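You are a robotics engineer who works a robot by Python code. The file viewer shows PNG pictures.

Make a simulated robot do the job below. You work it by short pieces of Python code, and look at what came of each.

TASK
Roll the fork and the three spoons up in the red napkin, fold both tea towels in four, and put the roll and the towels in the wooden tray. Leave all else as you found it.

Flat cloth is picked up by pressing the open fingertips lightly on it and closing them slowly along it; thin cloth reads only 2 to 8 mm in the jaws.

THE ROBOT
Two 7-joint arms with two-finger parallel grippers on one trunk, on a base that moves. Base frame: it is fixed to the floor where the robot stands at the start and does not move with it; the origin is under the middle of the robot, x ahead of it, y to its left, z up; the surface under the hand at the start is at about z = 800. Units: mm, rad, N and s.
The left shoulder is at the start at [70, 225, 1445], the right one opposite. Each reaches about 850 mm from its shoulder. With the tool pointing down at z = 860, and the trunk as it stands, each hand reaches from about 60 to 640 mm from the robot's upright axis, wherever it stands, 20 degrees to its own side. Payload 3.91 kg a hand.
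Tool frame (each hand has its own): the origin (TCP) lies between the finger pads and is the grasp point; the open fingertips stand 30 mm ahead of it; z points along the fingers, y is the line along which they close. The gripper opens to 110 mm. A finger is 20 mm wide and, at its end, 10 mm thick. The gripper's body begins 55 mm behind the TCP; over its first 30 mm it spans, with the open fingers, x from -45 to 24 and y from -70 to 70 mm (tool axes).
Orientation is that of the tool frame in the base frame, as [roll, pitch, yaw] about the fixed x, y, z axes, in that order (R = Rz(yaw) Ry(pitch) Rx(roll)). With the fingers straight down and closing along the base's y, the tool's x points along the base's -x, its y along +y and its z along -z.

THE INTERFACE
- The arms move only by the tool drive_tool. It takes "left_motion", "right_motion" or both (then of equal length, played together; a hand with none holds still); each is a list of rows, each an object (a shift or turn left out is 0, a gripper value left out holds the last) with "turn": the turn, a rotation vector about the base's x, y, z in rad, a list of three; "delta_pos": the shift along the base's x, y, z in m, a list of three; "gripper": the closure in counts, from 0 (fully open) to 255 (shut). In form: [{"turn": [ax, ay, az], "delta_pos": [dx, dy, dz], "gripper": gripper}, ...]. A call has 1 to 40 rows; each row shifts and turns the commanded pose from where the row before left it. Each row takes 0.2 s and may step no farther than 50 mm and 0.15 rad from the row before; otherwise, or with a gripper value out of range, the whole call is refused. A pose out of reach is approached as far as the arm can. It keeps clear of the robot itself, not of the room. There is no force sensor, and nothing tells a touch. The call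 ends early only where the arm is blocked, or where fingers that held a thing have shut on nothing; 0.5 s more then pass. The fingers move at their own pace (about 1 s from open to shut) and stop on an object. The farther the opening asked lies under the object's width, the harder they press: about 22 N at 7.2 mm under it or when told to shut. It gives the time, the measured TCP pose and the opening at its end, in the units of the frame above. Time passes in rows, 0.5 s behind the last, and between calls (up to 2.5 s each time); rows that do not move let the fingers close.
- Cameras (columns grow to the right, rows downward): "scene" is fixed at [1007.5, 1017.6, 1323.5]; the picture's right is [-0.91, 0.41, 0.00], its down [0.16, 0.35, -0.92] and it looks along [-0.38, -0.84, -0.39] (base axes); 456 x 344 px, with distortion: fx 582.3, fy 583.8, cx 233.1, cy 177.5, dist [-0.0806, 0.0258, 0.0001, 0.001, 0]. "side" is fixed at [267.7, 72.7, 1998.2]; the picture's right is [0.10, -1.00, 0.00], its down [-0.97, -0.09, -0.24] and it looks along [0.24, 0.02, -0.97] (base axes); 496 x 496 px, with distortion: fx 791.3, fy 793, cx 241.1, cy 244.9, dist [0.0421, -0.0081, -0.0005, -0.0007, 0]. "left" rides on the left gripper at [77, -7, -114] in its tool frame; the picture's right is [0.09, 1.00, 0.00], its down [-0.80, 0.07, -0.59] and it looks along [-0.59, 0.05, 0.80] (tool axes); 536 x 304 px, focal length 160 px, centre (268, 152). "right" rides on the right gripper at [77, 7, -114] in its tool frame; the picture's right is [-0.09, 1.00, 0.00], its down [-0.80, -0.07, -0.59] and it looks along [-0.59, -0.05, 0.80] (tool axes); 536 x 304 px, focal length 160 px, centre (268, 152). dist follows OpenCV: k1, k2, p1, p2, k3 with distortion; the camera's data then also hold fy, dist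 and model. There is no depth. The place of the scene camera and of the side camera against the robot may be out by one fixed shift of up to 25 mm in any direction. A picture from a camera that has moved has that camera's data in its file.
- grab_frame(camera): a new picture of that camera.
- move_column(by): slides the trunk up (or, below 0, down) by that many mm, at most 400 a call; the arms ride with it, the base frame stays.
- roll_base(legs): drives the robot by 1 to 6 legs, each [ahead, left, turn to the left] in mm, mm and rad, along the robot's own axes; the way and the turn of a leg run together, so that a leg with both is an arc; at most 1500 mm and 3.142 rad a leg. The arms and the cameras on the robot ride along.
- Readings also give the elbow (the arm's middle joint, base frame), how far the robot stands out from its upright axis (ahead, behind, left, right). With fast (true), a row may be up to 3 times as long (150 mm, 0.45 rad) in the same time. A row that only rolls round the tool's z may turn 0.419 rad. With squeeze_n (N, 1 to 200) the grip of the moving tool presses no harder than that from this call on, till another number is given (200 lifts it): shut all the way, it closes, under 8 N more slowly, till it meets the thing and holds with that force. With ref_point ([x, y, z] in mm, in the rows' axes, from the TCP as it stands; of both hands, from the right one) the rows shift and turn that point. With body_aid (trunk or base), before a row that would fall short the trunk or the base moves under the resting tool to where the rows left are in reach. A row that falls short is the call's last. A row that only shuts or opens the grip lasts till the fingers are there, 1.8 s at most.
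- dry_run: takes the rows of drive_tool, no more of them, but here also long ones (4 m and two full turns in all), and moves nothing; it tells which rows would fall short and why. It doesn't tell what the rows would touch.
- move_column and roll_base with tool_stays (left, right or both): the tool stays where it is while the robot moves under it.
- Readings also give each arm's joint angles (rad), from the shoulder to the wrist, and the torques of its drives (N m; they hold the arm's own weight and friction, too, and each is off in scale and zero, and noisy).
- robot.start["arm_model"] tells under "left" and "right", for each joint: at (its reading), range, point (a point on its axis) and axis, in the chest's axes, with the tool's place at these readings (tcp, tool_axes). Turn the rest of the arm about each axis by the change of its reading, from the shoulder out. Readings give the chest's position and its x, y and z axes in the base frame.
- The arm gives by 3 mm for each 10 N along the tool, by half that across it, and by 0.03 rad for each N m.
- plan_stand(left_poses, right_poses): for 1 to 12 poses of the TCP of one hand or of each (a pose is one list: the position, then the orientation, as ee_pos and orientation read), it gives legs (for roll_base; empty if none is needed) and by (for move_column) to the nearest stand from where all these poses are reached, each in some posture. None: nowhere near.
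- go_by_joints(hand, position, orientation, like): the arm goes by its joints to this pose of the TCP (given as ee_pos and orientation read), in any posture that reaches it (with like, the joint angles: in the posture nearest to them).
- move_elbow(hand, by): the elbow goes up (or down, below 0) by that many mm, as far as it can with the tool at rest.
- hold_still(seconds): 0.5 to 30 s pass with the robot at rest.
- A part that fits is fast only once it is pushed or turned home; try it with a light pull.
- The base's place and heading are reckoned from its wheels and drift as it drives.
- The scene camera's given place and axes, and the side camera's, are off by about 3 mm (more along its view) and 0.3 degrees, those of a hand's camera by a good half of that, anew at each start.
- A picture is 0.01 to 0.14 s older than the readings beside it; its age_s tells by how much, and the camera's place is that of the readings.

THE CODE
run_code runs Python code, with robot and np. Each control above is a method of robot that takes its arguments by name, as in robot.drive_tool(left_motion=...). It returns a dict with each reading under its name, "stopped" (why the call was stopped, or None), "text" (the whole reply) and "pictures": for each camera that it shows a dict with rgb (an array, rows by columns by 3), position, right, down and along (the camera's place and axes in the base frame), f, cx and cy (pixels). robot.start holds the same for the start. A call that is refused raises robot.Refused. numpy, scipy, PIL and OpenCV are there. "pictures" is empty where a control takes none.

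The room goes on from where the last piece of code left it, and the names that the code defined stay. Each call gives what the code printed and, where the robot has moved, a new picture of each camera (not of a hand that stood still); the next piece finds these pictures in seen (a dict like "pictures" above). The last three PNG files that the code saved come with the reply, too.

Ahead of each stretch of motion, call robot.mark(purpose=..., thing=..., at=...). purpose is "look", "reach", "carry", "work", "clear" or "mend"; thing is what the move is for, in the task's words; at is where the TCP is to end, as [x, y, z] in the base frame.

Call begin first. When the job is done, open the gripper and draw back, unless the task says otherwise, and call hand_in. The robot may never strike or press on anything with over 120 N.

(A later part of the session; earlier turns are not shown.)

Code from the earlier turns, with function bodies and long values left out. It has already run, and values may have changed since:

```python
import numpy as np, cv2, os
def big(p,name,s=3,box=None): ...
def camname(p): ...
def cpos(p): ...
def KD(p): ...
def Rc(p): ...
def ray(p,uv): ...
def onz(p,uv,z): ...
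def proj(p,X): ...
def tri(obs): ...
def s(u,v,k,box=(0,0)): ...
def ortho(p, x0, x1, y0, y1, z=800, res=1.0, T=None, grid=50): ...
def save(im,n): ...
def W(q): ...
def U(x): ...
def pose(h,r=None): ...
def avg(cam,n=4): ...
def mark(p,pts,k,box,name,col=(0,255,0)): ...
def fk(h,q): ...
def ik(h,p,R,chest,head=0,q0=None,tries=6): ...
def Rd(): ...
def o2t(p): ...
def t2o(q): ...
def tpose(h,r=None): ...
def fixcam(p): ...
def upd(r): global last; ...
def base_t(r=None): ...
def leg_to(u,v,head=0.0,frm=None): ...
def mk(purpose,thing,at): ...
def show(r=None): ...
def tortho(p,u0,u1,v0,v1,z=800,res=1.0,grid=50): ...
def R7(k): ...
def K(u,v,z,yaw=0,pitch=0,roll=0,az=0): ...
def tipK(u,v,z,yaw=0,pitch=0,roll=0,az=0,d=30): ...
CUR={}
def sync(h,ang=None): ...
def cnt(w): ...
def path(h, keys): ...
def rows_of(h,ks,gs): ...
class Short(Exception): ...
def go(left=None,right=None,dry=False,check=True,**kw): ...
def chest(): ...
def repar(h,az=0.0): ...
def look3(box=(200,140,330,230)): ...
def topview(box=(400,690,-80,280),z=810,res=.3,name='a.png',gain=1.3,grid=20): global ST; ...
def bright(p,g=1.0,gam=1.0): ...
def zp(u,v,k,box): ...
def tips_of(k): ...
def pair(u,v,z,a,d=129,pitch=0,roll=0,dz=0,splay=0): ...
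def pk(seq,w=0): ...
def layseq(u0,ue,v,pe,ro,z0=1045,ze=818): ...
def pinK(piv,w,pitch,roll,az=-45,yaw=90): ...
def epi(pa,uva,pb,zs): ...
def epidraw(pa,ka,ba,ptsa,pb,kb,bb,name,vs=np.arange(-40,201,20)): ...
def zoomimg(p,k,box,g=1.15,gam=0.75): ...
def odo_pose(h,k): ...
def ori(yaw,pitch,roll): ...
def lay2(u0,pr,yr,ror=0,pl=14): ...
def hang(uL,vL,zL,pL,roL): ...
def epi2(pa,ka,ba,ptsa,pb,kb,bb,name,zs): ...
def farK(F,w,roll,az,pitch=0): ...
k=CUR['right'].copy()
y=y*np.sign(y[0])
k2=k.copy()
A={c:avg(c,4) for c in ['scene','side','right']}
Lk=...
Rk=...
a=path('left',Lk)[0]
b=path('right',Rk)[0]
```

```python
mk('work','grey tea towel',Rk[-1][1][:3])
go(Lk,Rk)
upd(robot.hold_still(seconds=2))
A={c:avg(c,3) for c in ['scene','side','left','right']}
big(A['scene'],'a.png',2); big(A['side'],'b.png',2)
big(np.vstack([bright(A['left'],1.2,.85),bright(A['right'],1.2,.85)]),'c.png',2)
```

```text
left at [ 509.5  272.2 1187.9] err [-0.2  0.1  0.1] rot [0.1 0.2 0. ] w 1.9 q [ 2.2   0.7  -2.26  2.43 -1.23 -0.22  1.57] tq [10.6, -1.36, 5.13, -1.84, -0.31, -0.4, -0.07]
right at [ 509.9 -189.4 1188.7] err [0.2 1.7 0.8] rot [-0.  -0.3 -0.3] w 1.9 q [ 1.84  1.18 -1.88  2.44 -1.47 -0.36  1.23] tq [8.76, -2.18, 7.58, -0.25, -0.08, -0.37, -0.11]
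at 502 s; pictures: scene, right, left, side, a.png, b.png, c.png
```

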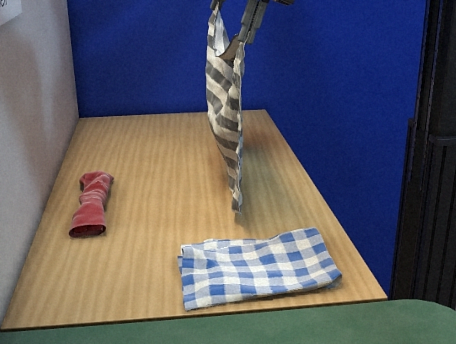

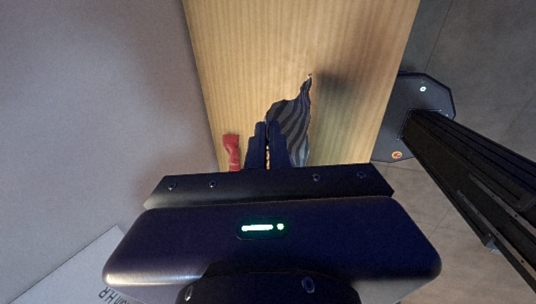

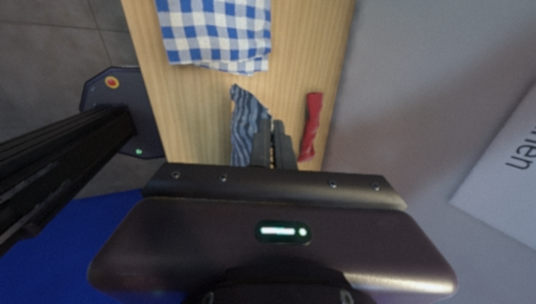

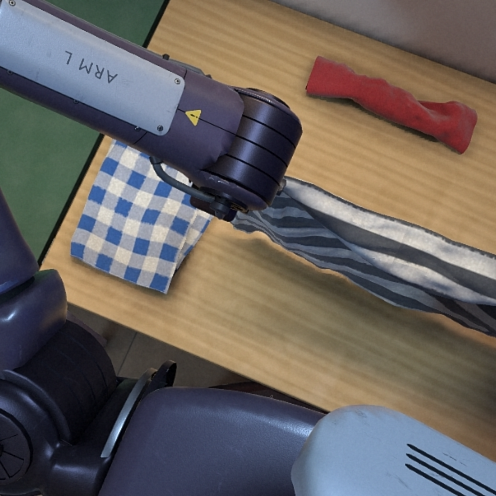

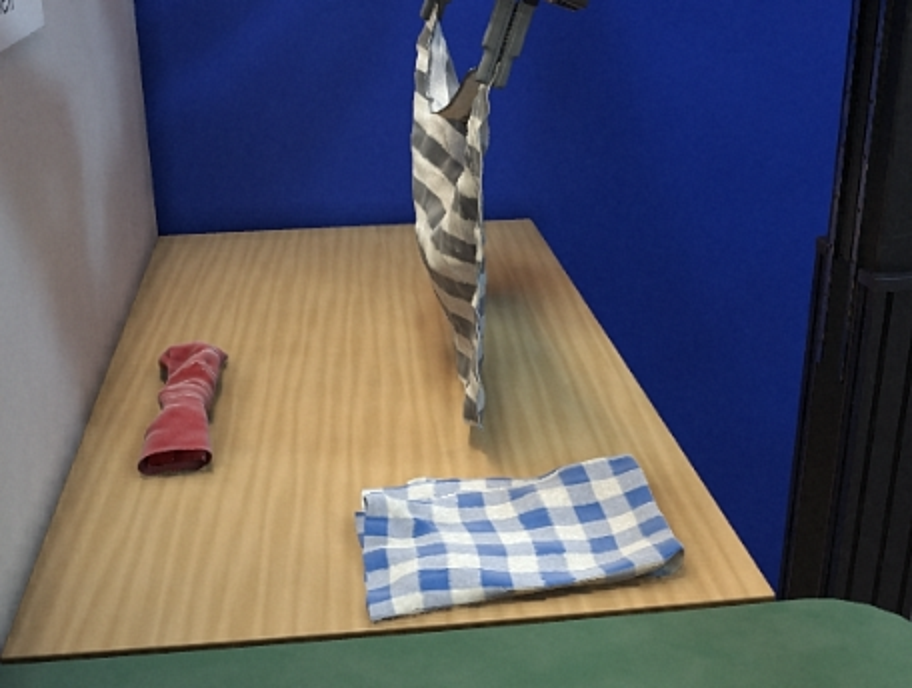

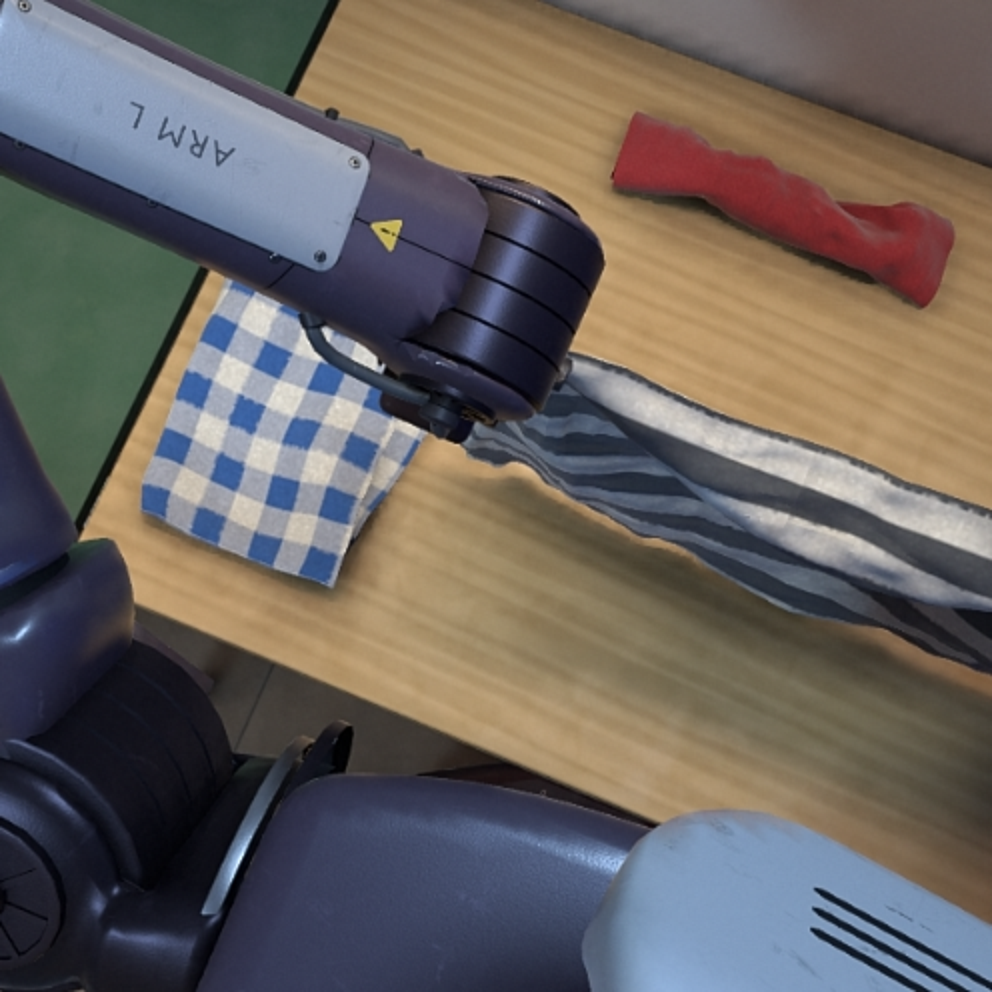

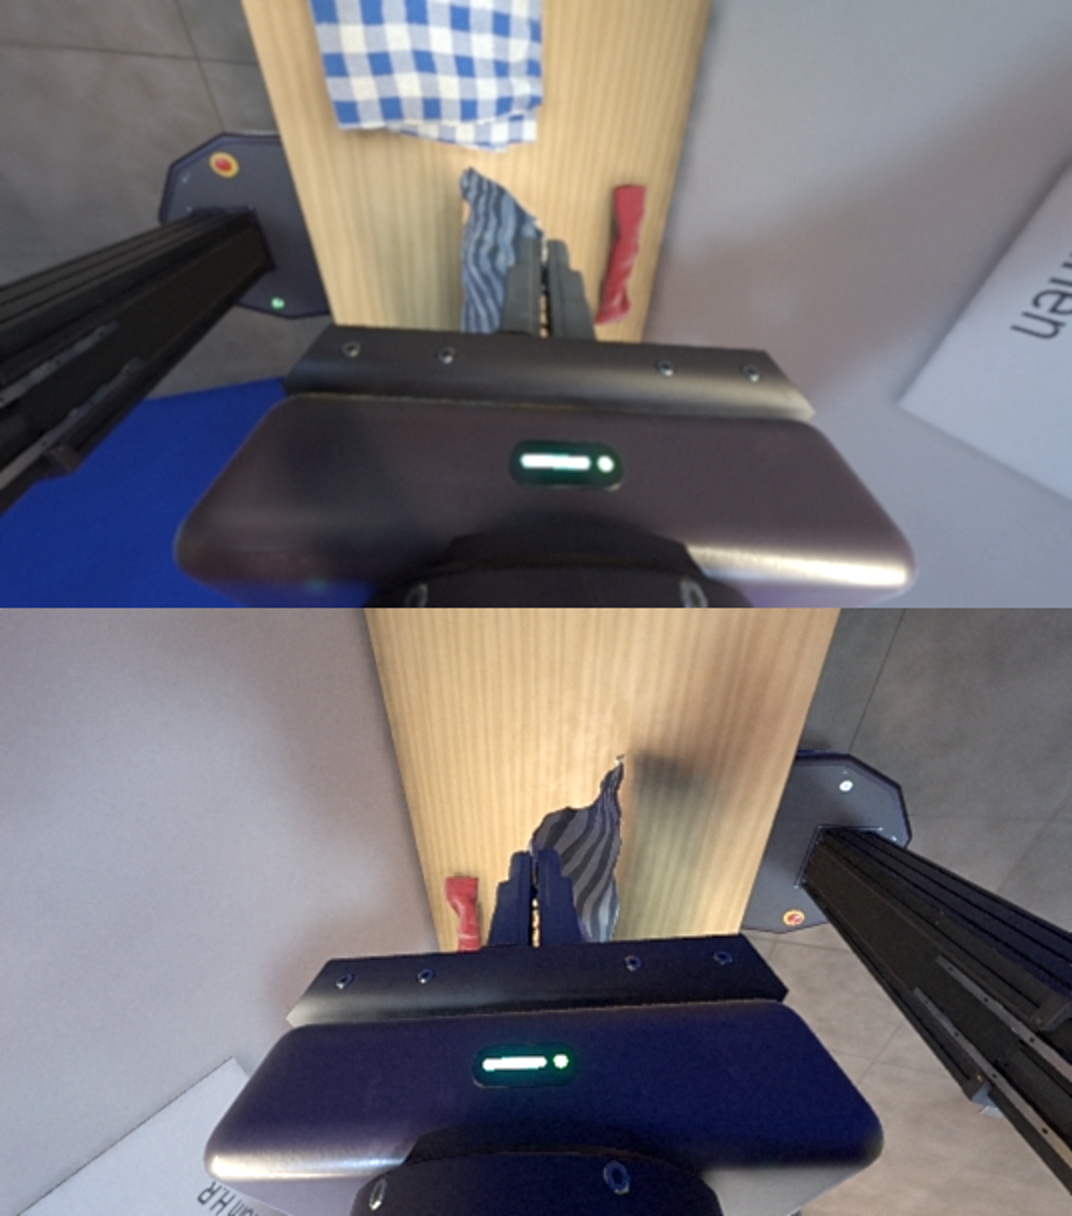

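```python
A={c:avg(c,6) for c in ['scene','side','left','right']}
big(bright(A['scene'],1.3,.9),'a.png',8,box=(195,110,275,230))
big(np.hstack([bright(A['left'],1.3,.8)[60:170,215:295],bright(A['right'],1.5,.8)[60:170,255:335]]),'b.png',8)
big(bright(A['side'],1.3,.9),'c.png',5,box=(215,160,496,350))
```

```text
at 502 s; pictures: a.png, b.png, c.png
```

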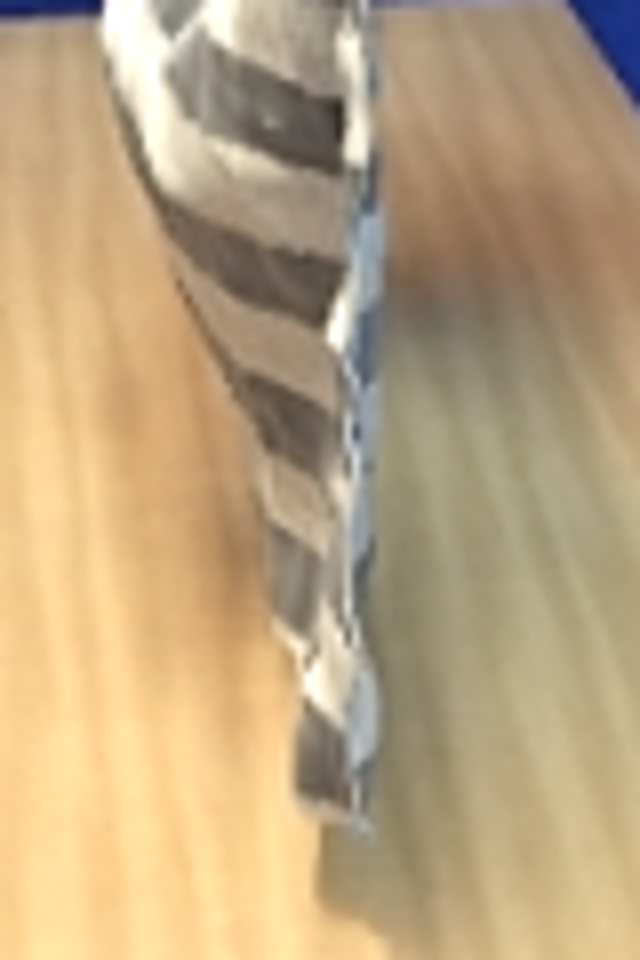

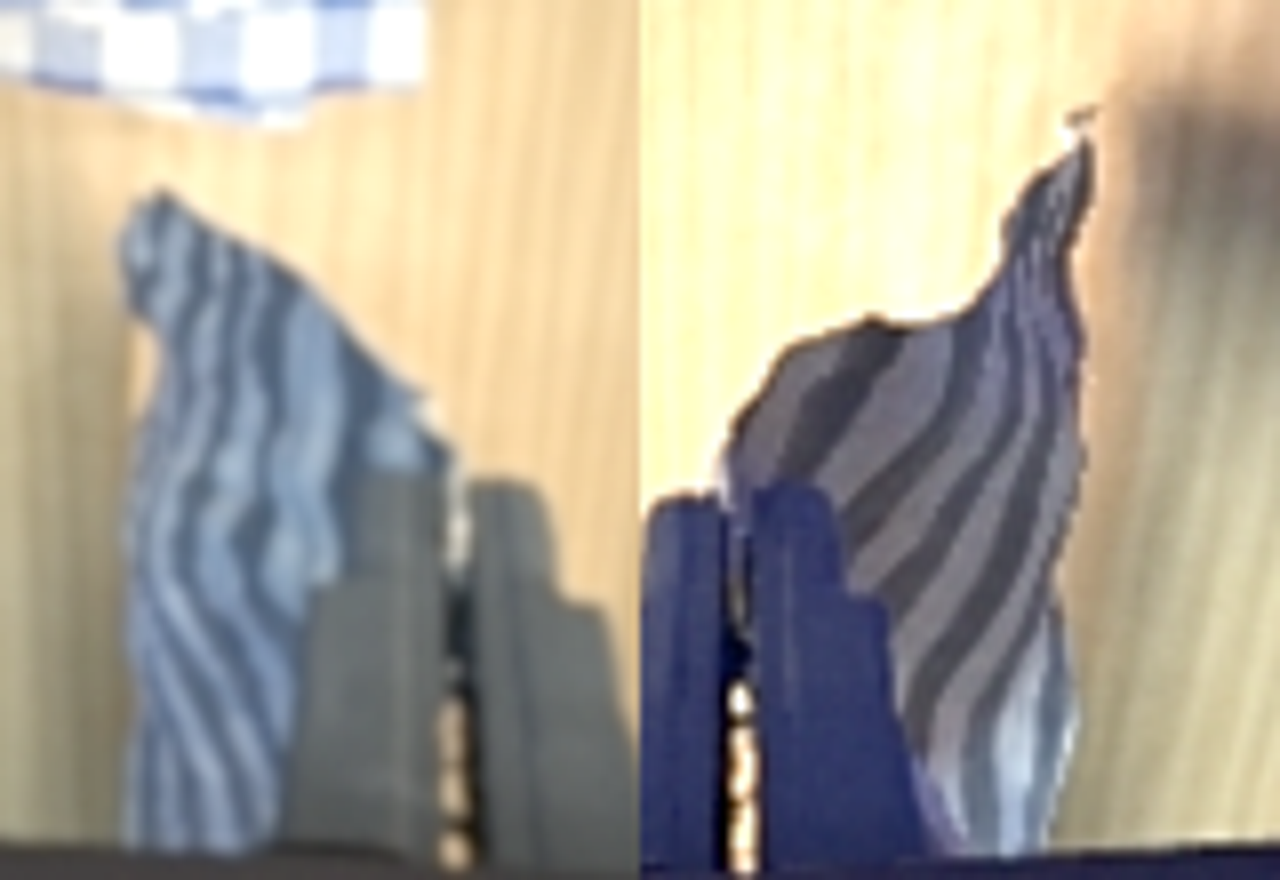

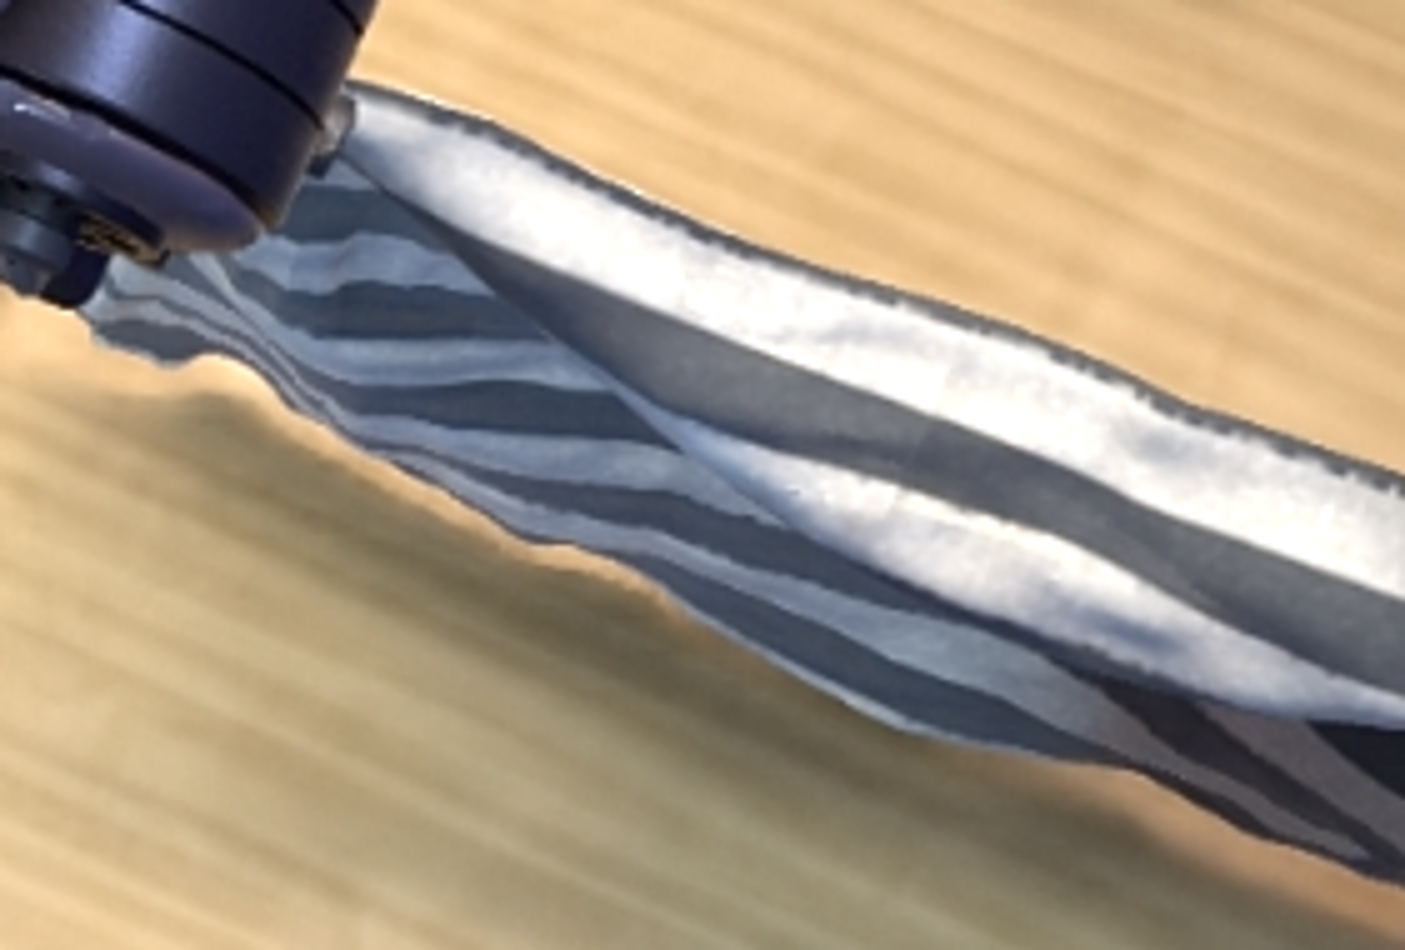

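```python
def two(u,z,pitch,vL=281,vR=-203,uR=None,zR=None,rl=10,rr=-8):
    return tipK(u,vL,z,-90,pitch,rl),tipK(u if uR is None else uR,vR,z if zR is None else zR,90,pitch,rr)
def seq(lst,w=None):
    L=[];Rr=[]
    for n,kk in lst:
        L.append((n,kk[0],w));Rr.append((n,kk[1],w))
    return L,Rr
lay=[(5,two(470,1152,16)),(4,two(490,1128,16)),(4,two(545,1095,18)),(5,two(625,1030,22)),(6,two(705,952,26))]
fold=[(3,two(650,935,28)),(3,two(590,905,30)),(3,two(545,855,33)),(3,two(520,817,35))]
go(*seq(lay+fold),dry=True)
mk('work','grey tea towel',lay[-1][1][0][:3])
go(*seq(lay))
A={c:avg(c,3) for c in ['scene','side','left','right']}
big(A['scene'],'a.png',2); topview((380,800,-230,330),802,0.5,'b.png',1.2,50)
big(np.vstack([bright(A['left'],1.2,.85),bright(A['right'],1.2,.85)]),'c.png',2)
```

```text
36 right hand would fall short: row 4 (row 4: joint 4, 5 at its end (1 is at the shoulder); short by 11.0 mm and 0.017 rad; another posture of the arm reaches the last pose; with body_aid the robot looks for a place from which the rows are in reach)
Traceback (most recent call last):
  File "code183", line 12, in <module>
    go(*seq(lay))
    ~~^^^^^^^^^^^
  File "code18", line 19, in go
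    if 'every row' not in tx: raise Short(tx)
                              ^^^^^^^^^^^^^^^
Short: right hand would fall short: row 4 (row 4: joint 4, 5 at its end (1 is at the shoulder); short by 11.0 mm and 0.017 rad; another posture of the arm reaches the last pose; with body_aid the robot looks for a place from which the rows are in reach)
at 502 s; pictures: scene, side
```

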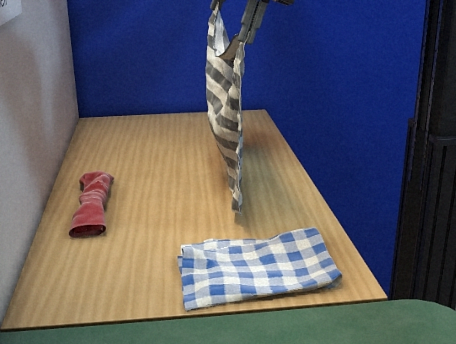

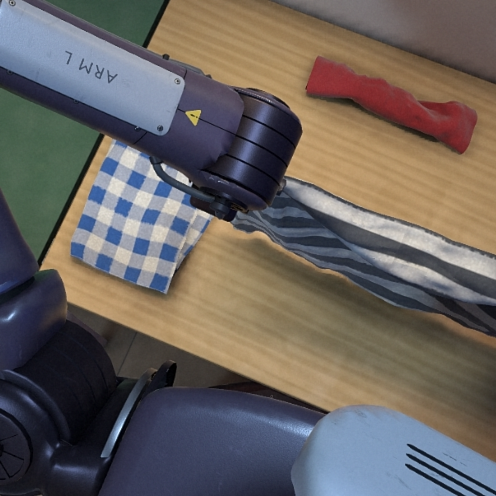

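```python
for u1,p1 in ((480,6),(490,10),(500,14)):
    lay=[(4,two(u1,1148,p1)),(4,two(u1+18,1125,p1)),(4,two(u1+70,1092,p1+4)),(5,two(u1+145,1028,22)),(6,two(u1+222,952,26))]
    fold=[(3,two(u1+170,935,28)),(3,two(u1+110,905,30)),(3,two(u1+65,855,33)),(3,two(u1+40,817,35))]
    print(u1,p1,end=' ');go(*seq(lay+fold),dry=True)
```

```text
480 6 35 every row is in reach
490 10 35 every row is in reach
500 14 35 every row is in reach
at 502 s; pictures: scene, side
```

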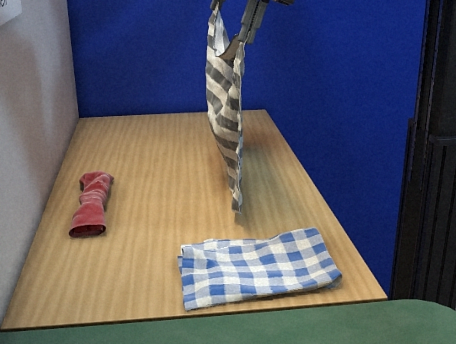

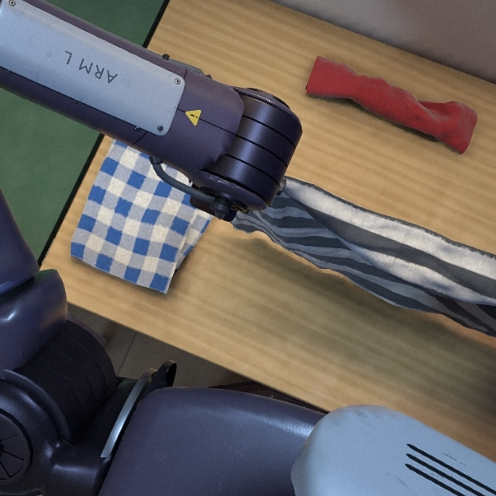

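```python
u1,p1=490,10
lay=[(4,two(u1,1148,p1)),(4,two(u1+18,1125,p1)),(4,two(u1+70,1092,p1+4)),(5,two(u1+145,1028,20)),(6,two(u1+225,952,24))]
mk('work','grey tea towel',lay[-1][1][0][:3])
go(*seq(lay))
A={c:avg(c,3) for c in ['scene','side','left','right']}
big(A['scene'],'a.png',2); topview((380,800,-230,330),802,0.5,'b.png',1.2,50)
big(np.vstack([bright(A['left'],1.2,.85),bright(A['right'],1.2,.85)]),'c.png',2)
```

```text
left at [702.2 276.7 979.2] err [-0.6  0.5  0.2] rot [-0.1  0.2 -0.1] w 1.9 q [ 1.44  0.51 -2.14  1.41 -0.79 -0.45  0.86] tq [17.05, -0.26, 6.77, -1.22, 0.29, -0.43, -0.07]
right at [ 703.  -196.2  979.6] err [0.2 3.  0.5] rot [-0.   0.  -0.2] w 1.9 q [ 1.46  0.68 -2.18  1.44 -0.67 -0.4   0.73] tq [16.35, 0.4, 8.27, 0.13, 0.46, -0.55, -0.14]
at 507 s; pictures: scene, right, left, side, a.png, b.png, c.png
```

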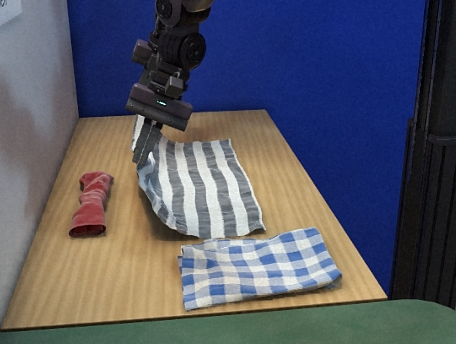

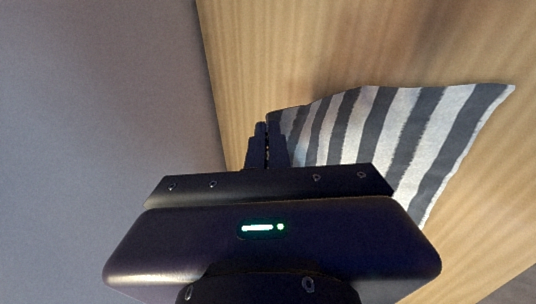

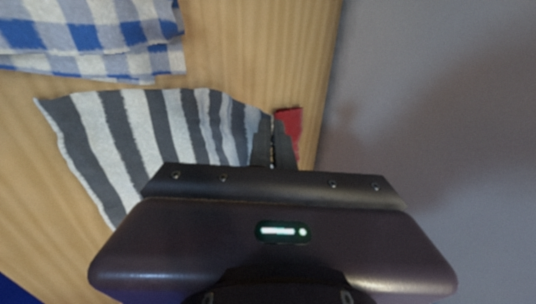

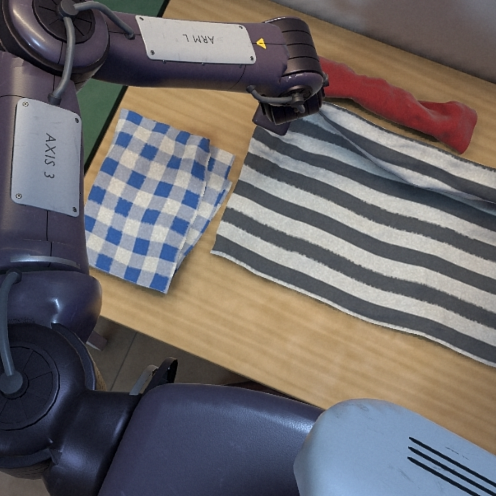

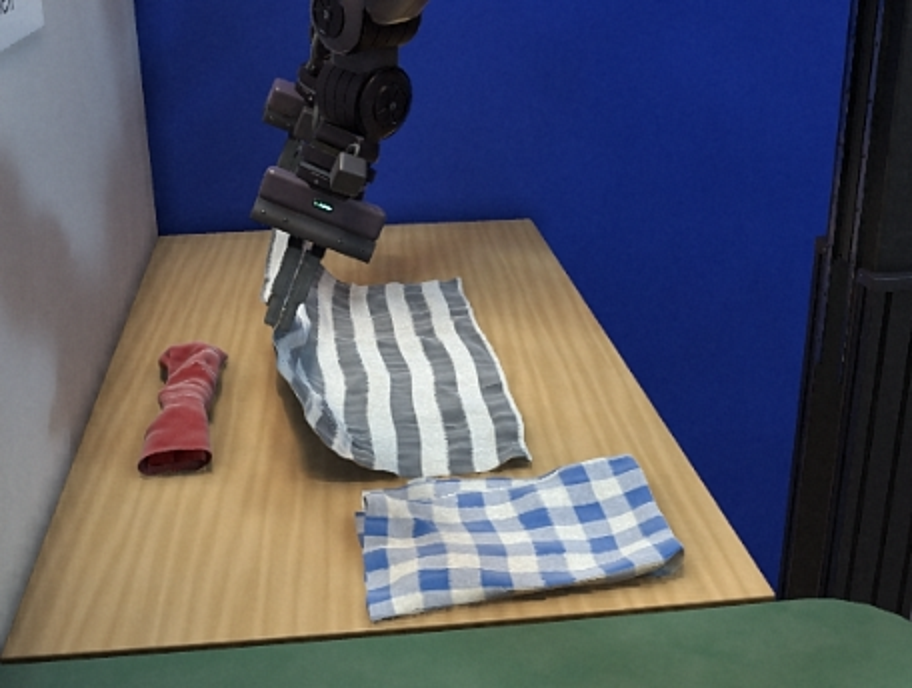

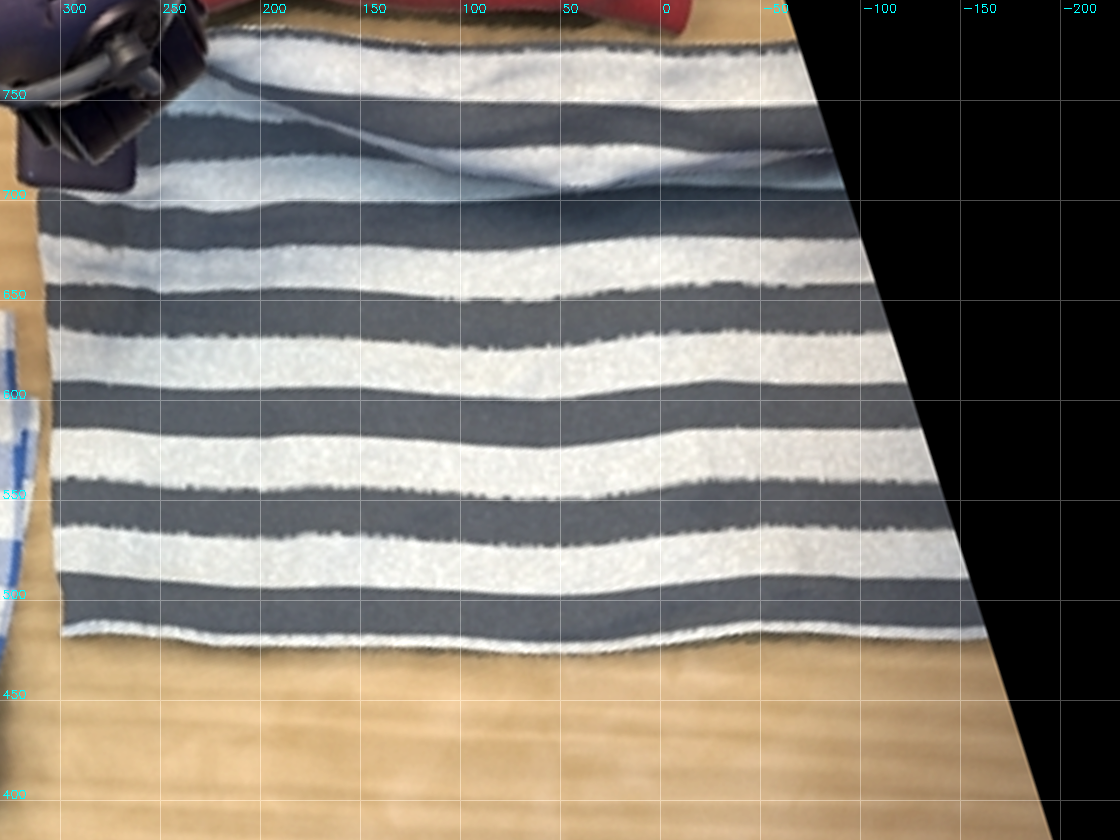

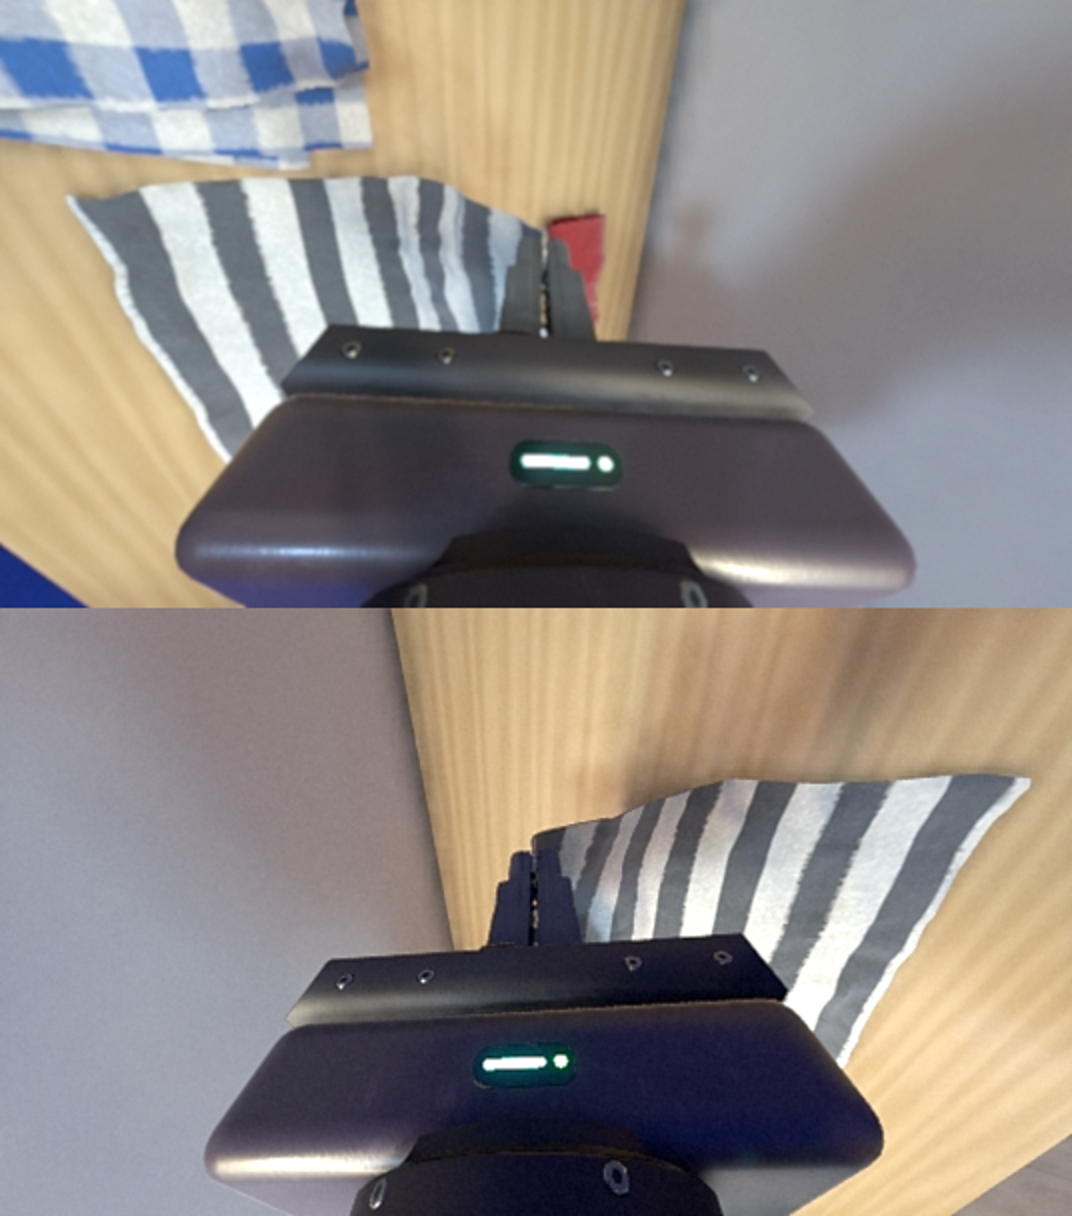

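```python
pr=fixcam(A['right']);pl=fixcam(A['left'])
print('R corner',U(onz(pr,s(1030,780-608,2),803)).round(1),'scene',U(onz(A['scene'],s(460,278,2),803)).round(1))
print('L corner',U(onz(pl,s(67,197,2),806)).round(1),U(onz(pl,s(67,197,2),812)).round(1),'scene',U(onz(A['scene'],s(531,460,2),806)).round(1),U(onz(A['scene'],s(531,460,2),812)).round(1))
for q in [(960,773),(850,783),(725,779)]: print(U(onz(pr,s(q[0],q[1]-608,2),803)).round(1))
for q in [(140,188),(250,178),(360,177)]: print(U(onz(pl,s(q[0],q[1],2),803)).round(1))
```

```text
R corner [ 480.5 -226.5  803. ] scene [ 475.8 -244.6  803. ]
L corner [482.9 301.1 806. ] [486.4 301.9 812. ] scene [480.1 299.6 806. ] [482.3 310.8 812. ]
[ 509.6 -229.8  803. ]
[ 557.7 -223.4  803. ]
[ 630.  -224.7  803. ]
[513.7 304.5 803. ]
[569.4 308.6 803. ]
[635.5 307.5 803. ]
at 507 s; pictures: none, as the robot has not moved
```

```python
fold=[(4,two(655,936,28,283,-209)),(3,two(595,905,32,284,-212)),(3,two(541,858,36,284,-212,uR=537)),(4,two(507,817,40,285,-212,uR=500))]
mk('work','grey tea towel',fold[-1][1][0][:3])
go(*seq(fold))
A={c:avg(c,3) for c in ['scene','side','left','right']}
big(A['scene'],'a.png',2); topview((380,800,-230,330),805,0.5,'b.png',1.2,50)
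big(np.vstack([bright(A['left'],1.2,.85),bright(A['right'],1.2,.85)]),'c.png',2)
```

```text
left at [487.5 281.9 840.4] err [-0.2  0.9  0.8] rot [0.  0.2 0. ] w 1.9 q [ 0.88  0.62 -2.39  1.58  0.47 -1.06  0.17] tq [8.6, 2.72, 3.33, 2.74, 0.91, -0.3, -0.14]
right at [ 480.7 -206.4  841.1] err [-0.   2.4  1.3] rot [-0.1  0.1 -0.1] w 1.9 q [ 0.69  0.87 -2.17  1.58  0.63 -0.82 -0.11] tq [7.47, 4.38, 3.63, 5.22, 1.29, -0.18, -0.07]
at 510 s; pictures: scene, right, left, side, a.png, b.png, c.png
```

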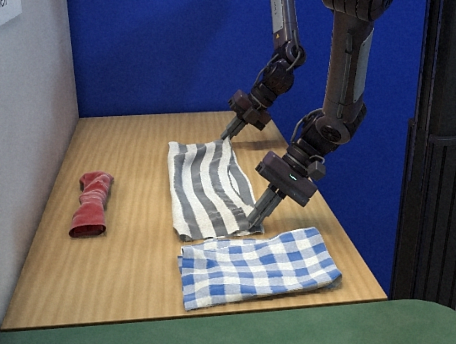

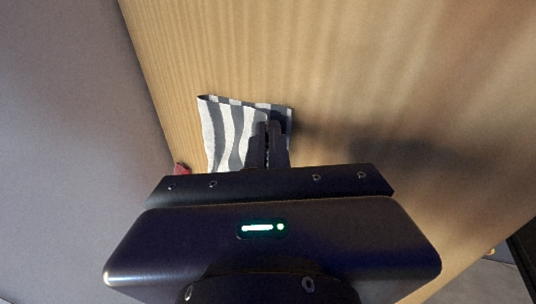

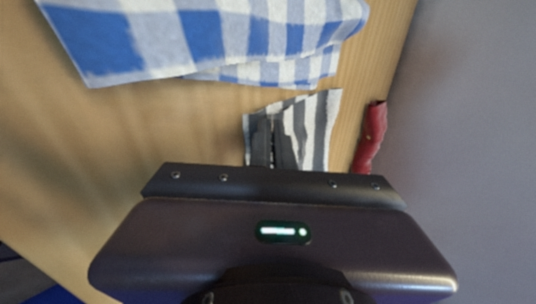

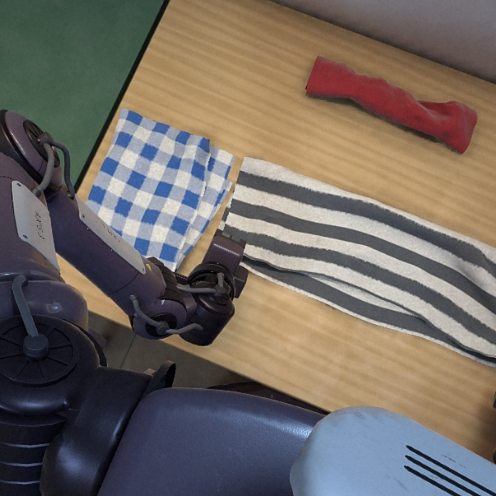

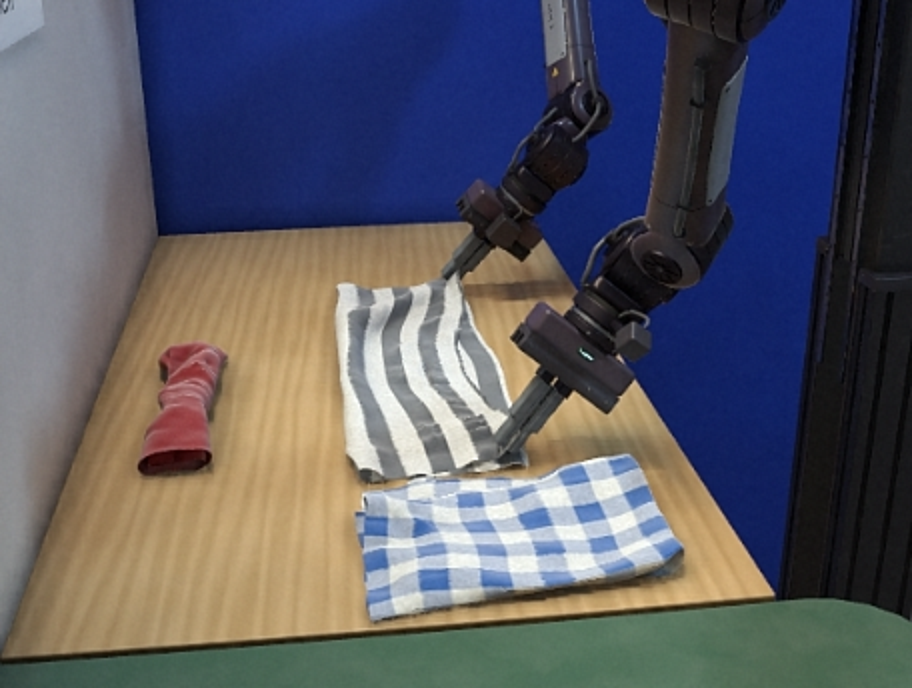

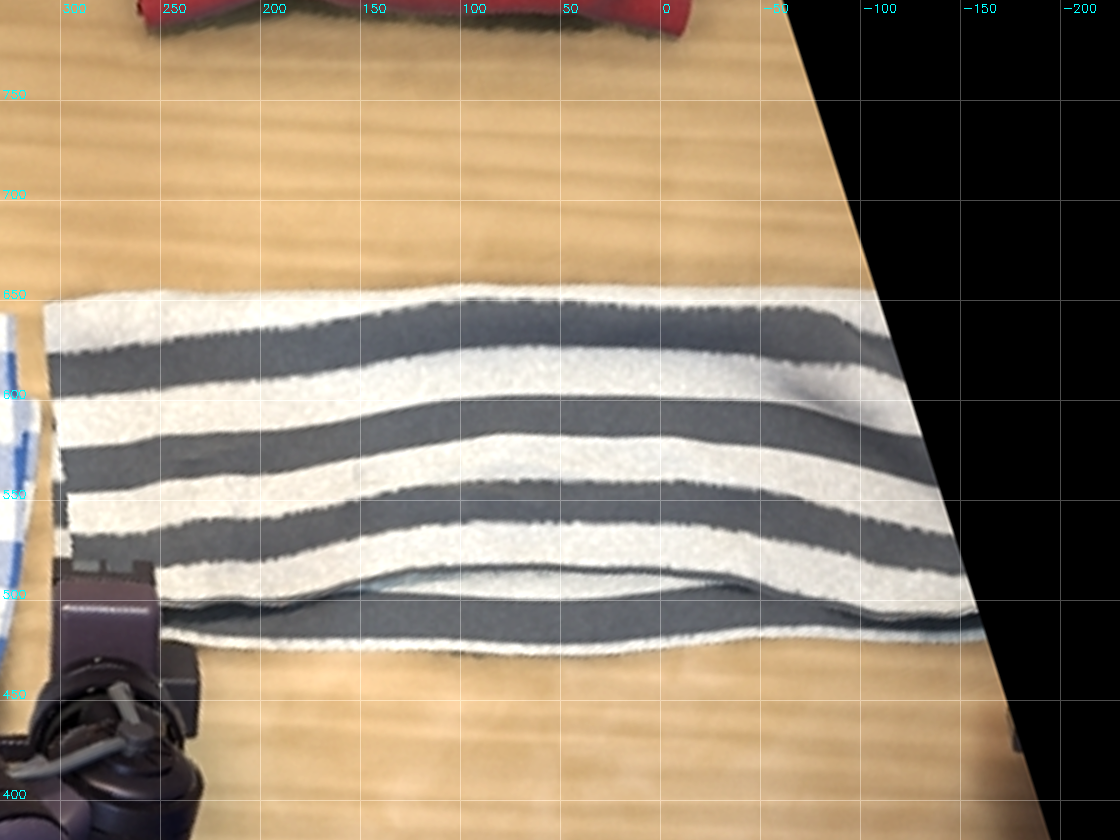

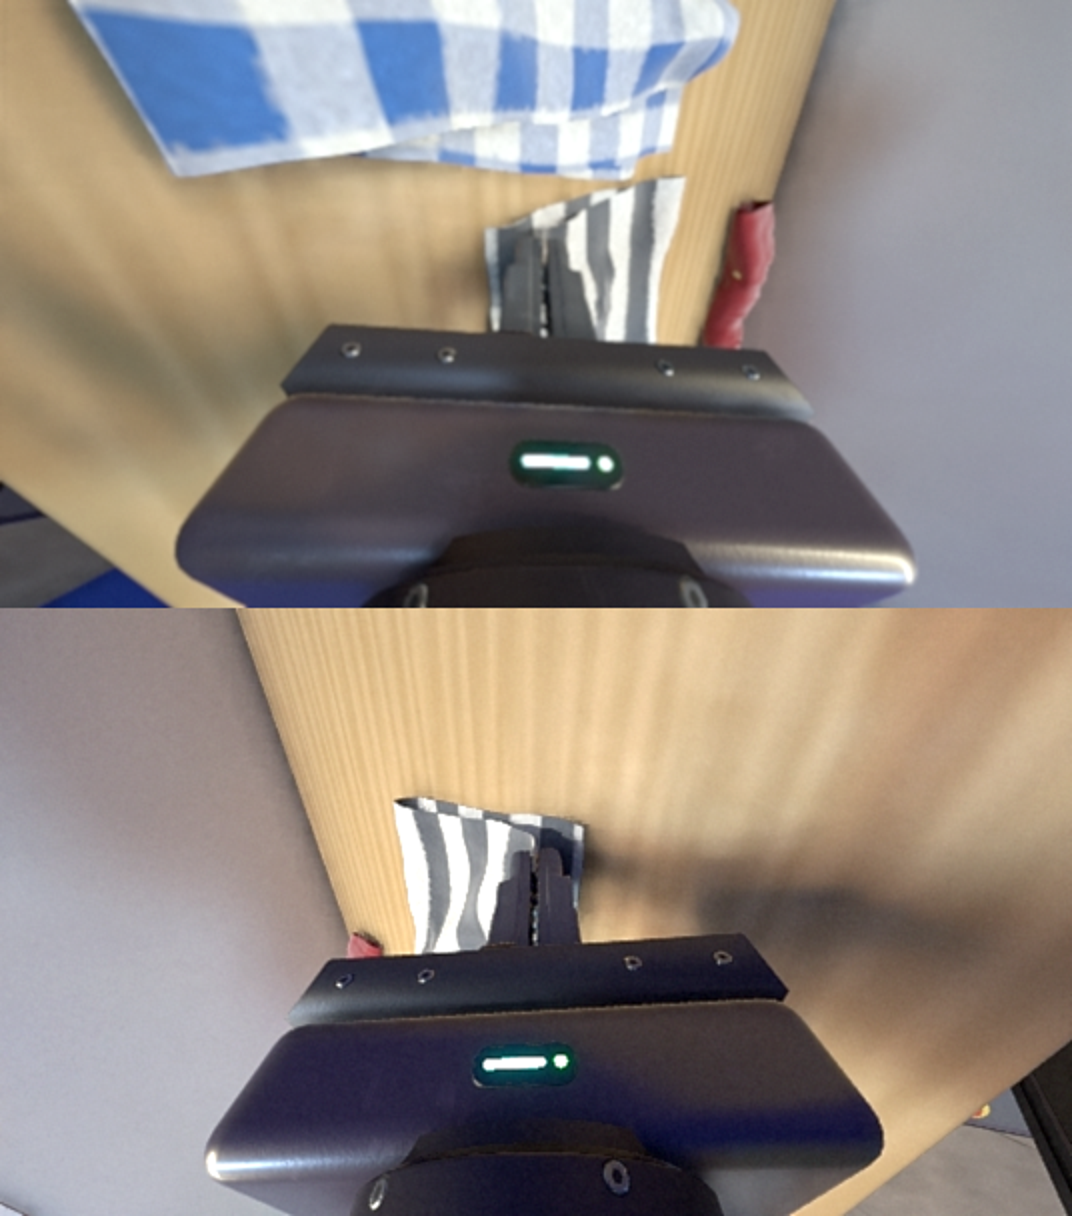

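```python
go(*seq([(4,two(497,820,42,290,-218,uR=491))]))
A={c:avg(c,3) for c in ['scene','side','left','right']}
topview((400,720,-230,330),805,0.5,'b.png',1.2,50)
big(A['scene'],'a.png',4,box=(140,100,320,260))
big(np.hstack([bright(A['left'],1.1,.85)[70:180,220:360],bright(A['right'],1.1,.85)[70:180,180:320]]),'c.png',4)
```

```text
left at [476.3 286.7 842.7] err [-0.6  0.6  0.7] rot [ 0.2  0.3 -0.1] w 1.9 q [ 0.82  0.64 -2.39  1.57  0.66 -1.06  0.  ] tq [8.18, 2.59, 2.59, 2.43, 0.95, -0.12, -0.08]
right at [ 471.1 -212.4  842.9] err [0.2 2.5 0.8] rot [-0.2  0.  -0.1] w 1.9 q [ 0.62  0.89 -2.14  1.57  0.74 -0.79 -0.21] tq [5.94, 4.93, 2.74, 4.59, 1.46, -0.01, -0.04]
at 511 s; pictures: scene, right, left, side, b.png, a.png, c.png
```

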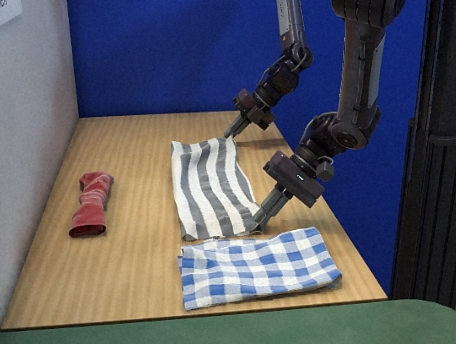

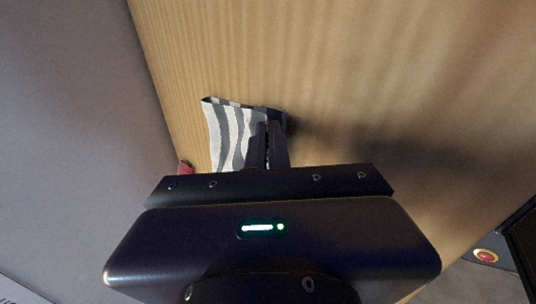

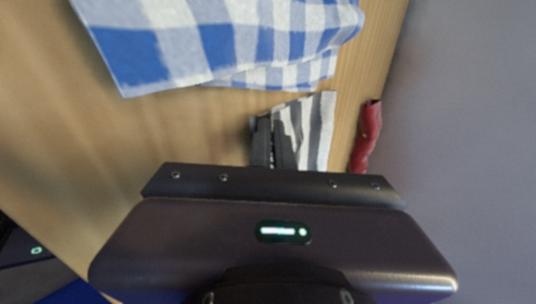

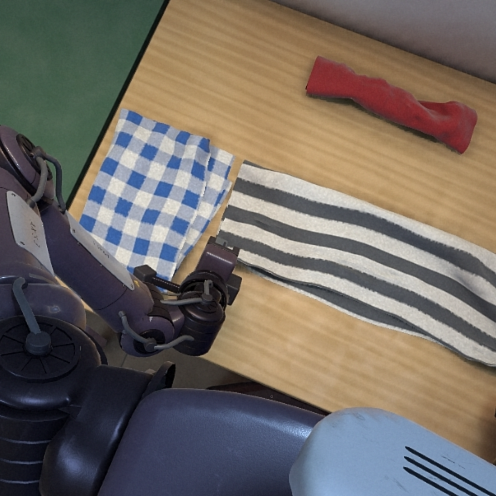

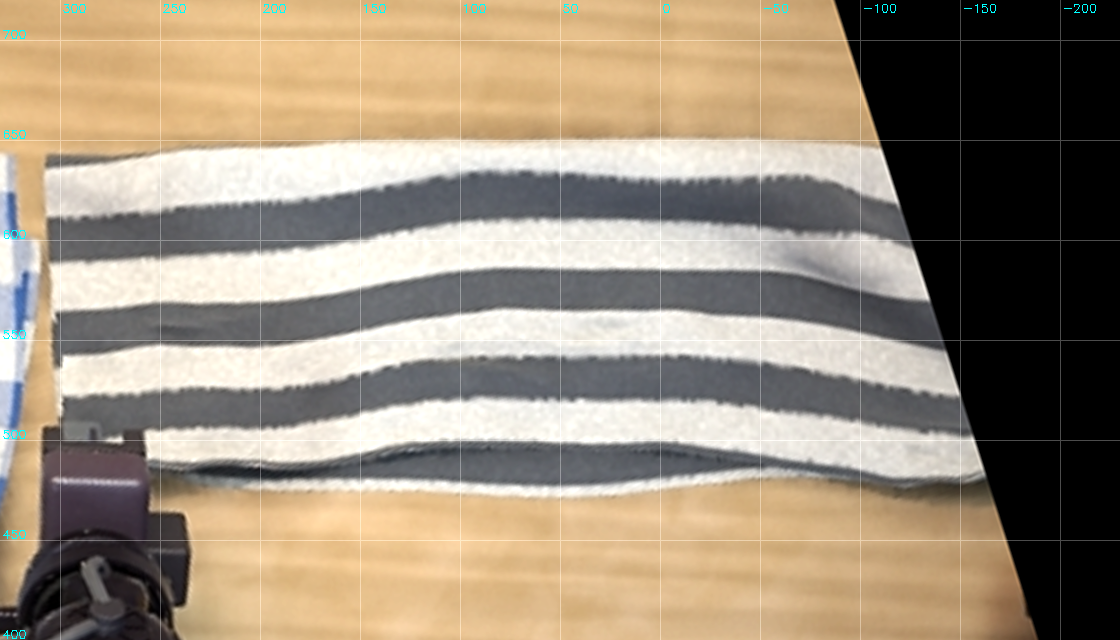

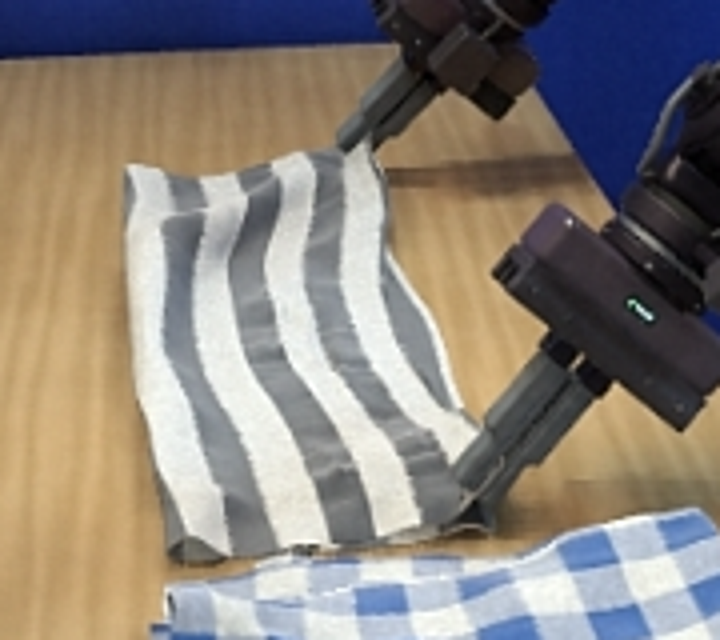

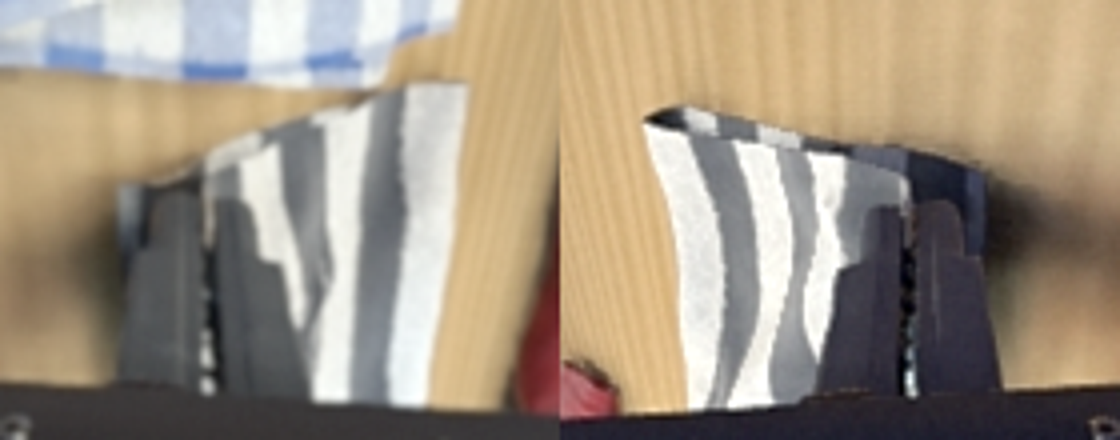

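```python
a=two(497,823,42,290,-218,uR=491);b=two(462,830,42,290,-218,uR=460);c=two(450,885,30,262,-185,uR=448)
mk('clear','grey tea towel',c[0][:3])
go([(3,a[0],18),(4,b[0]),(4,c[0])],[(3,a[1],18),(4,b[1]),(4,c[1])])
A={c:avg(c,3) for c in ['scene','side','left','right']}
topview((400,720,-230,330),805,0.5,'b.png',1.2,50)
big(A['scene'],'a.png',4,box=(140,100,320,260))
big(np.hstack([bright(A['left'],1.1,.85)[50:180,200:380],bright(A['right'],1.1,.85)[50:180,160:340]]),'c.png',4)
```

```text
left at [433.9 258.5 911.1] err [-1.1  1.   0.5] rot [ 0.1  0.  -0.1] w 18.1 q [ 0.59  0.89 -1.94  1.95  0.52 -1.18 -0.31] tq [6.34, 3.77, 3.14, 4.72, 0.83, 0.12, -0.15]
right at [ 433.4 -179.   911.5] err [0.4 2.4 0.8] rot [-0.1 -0.3 -0.2] w 18.1 q [ 0.64  1.09 -1.99  1.98  0.44 -0.99 -0.22] tq [5.11, 4.87, 3.51, 7.19, 1.13, 0.06, -0.11]
at 515 s; pictures: scene, right, left, side, b.png, a.png, c.png
```

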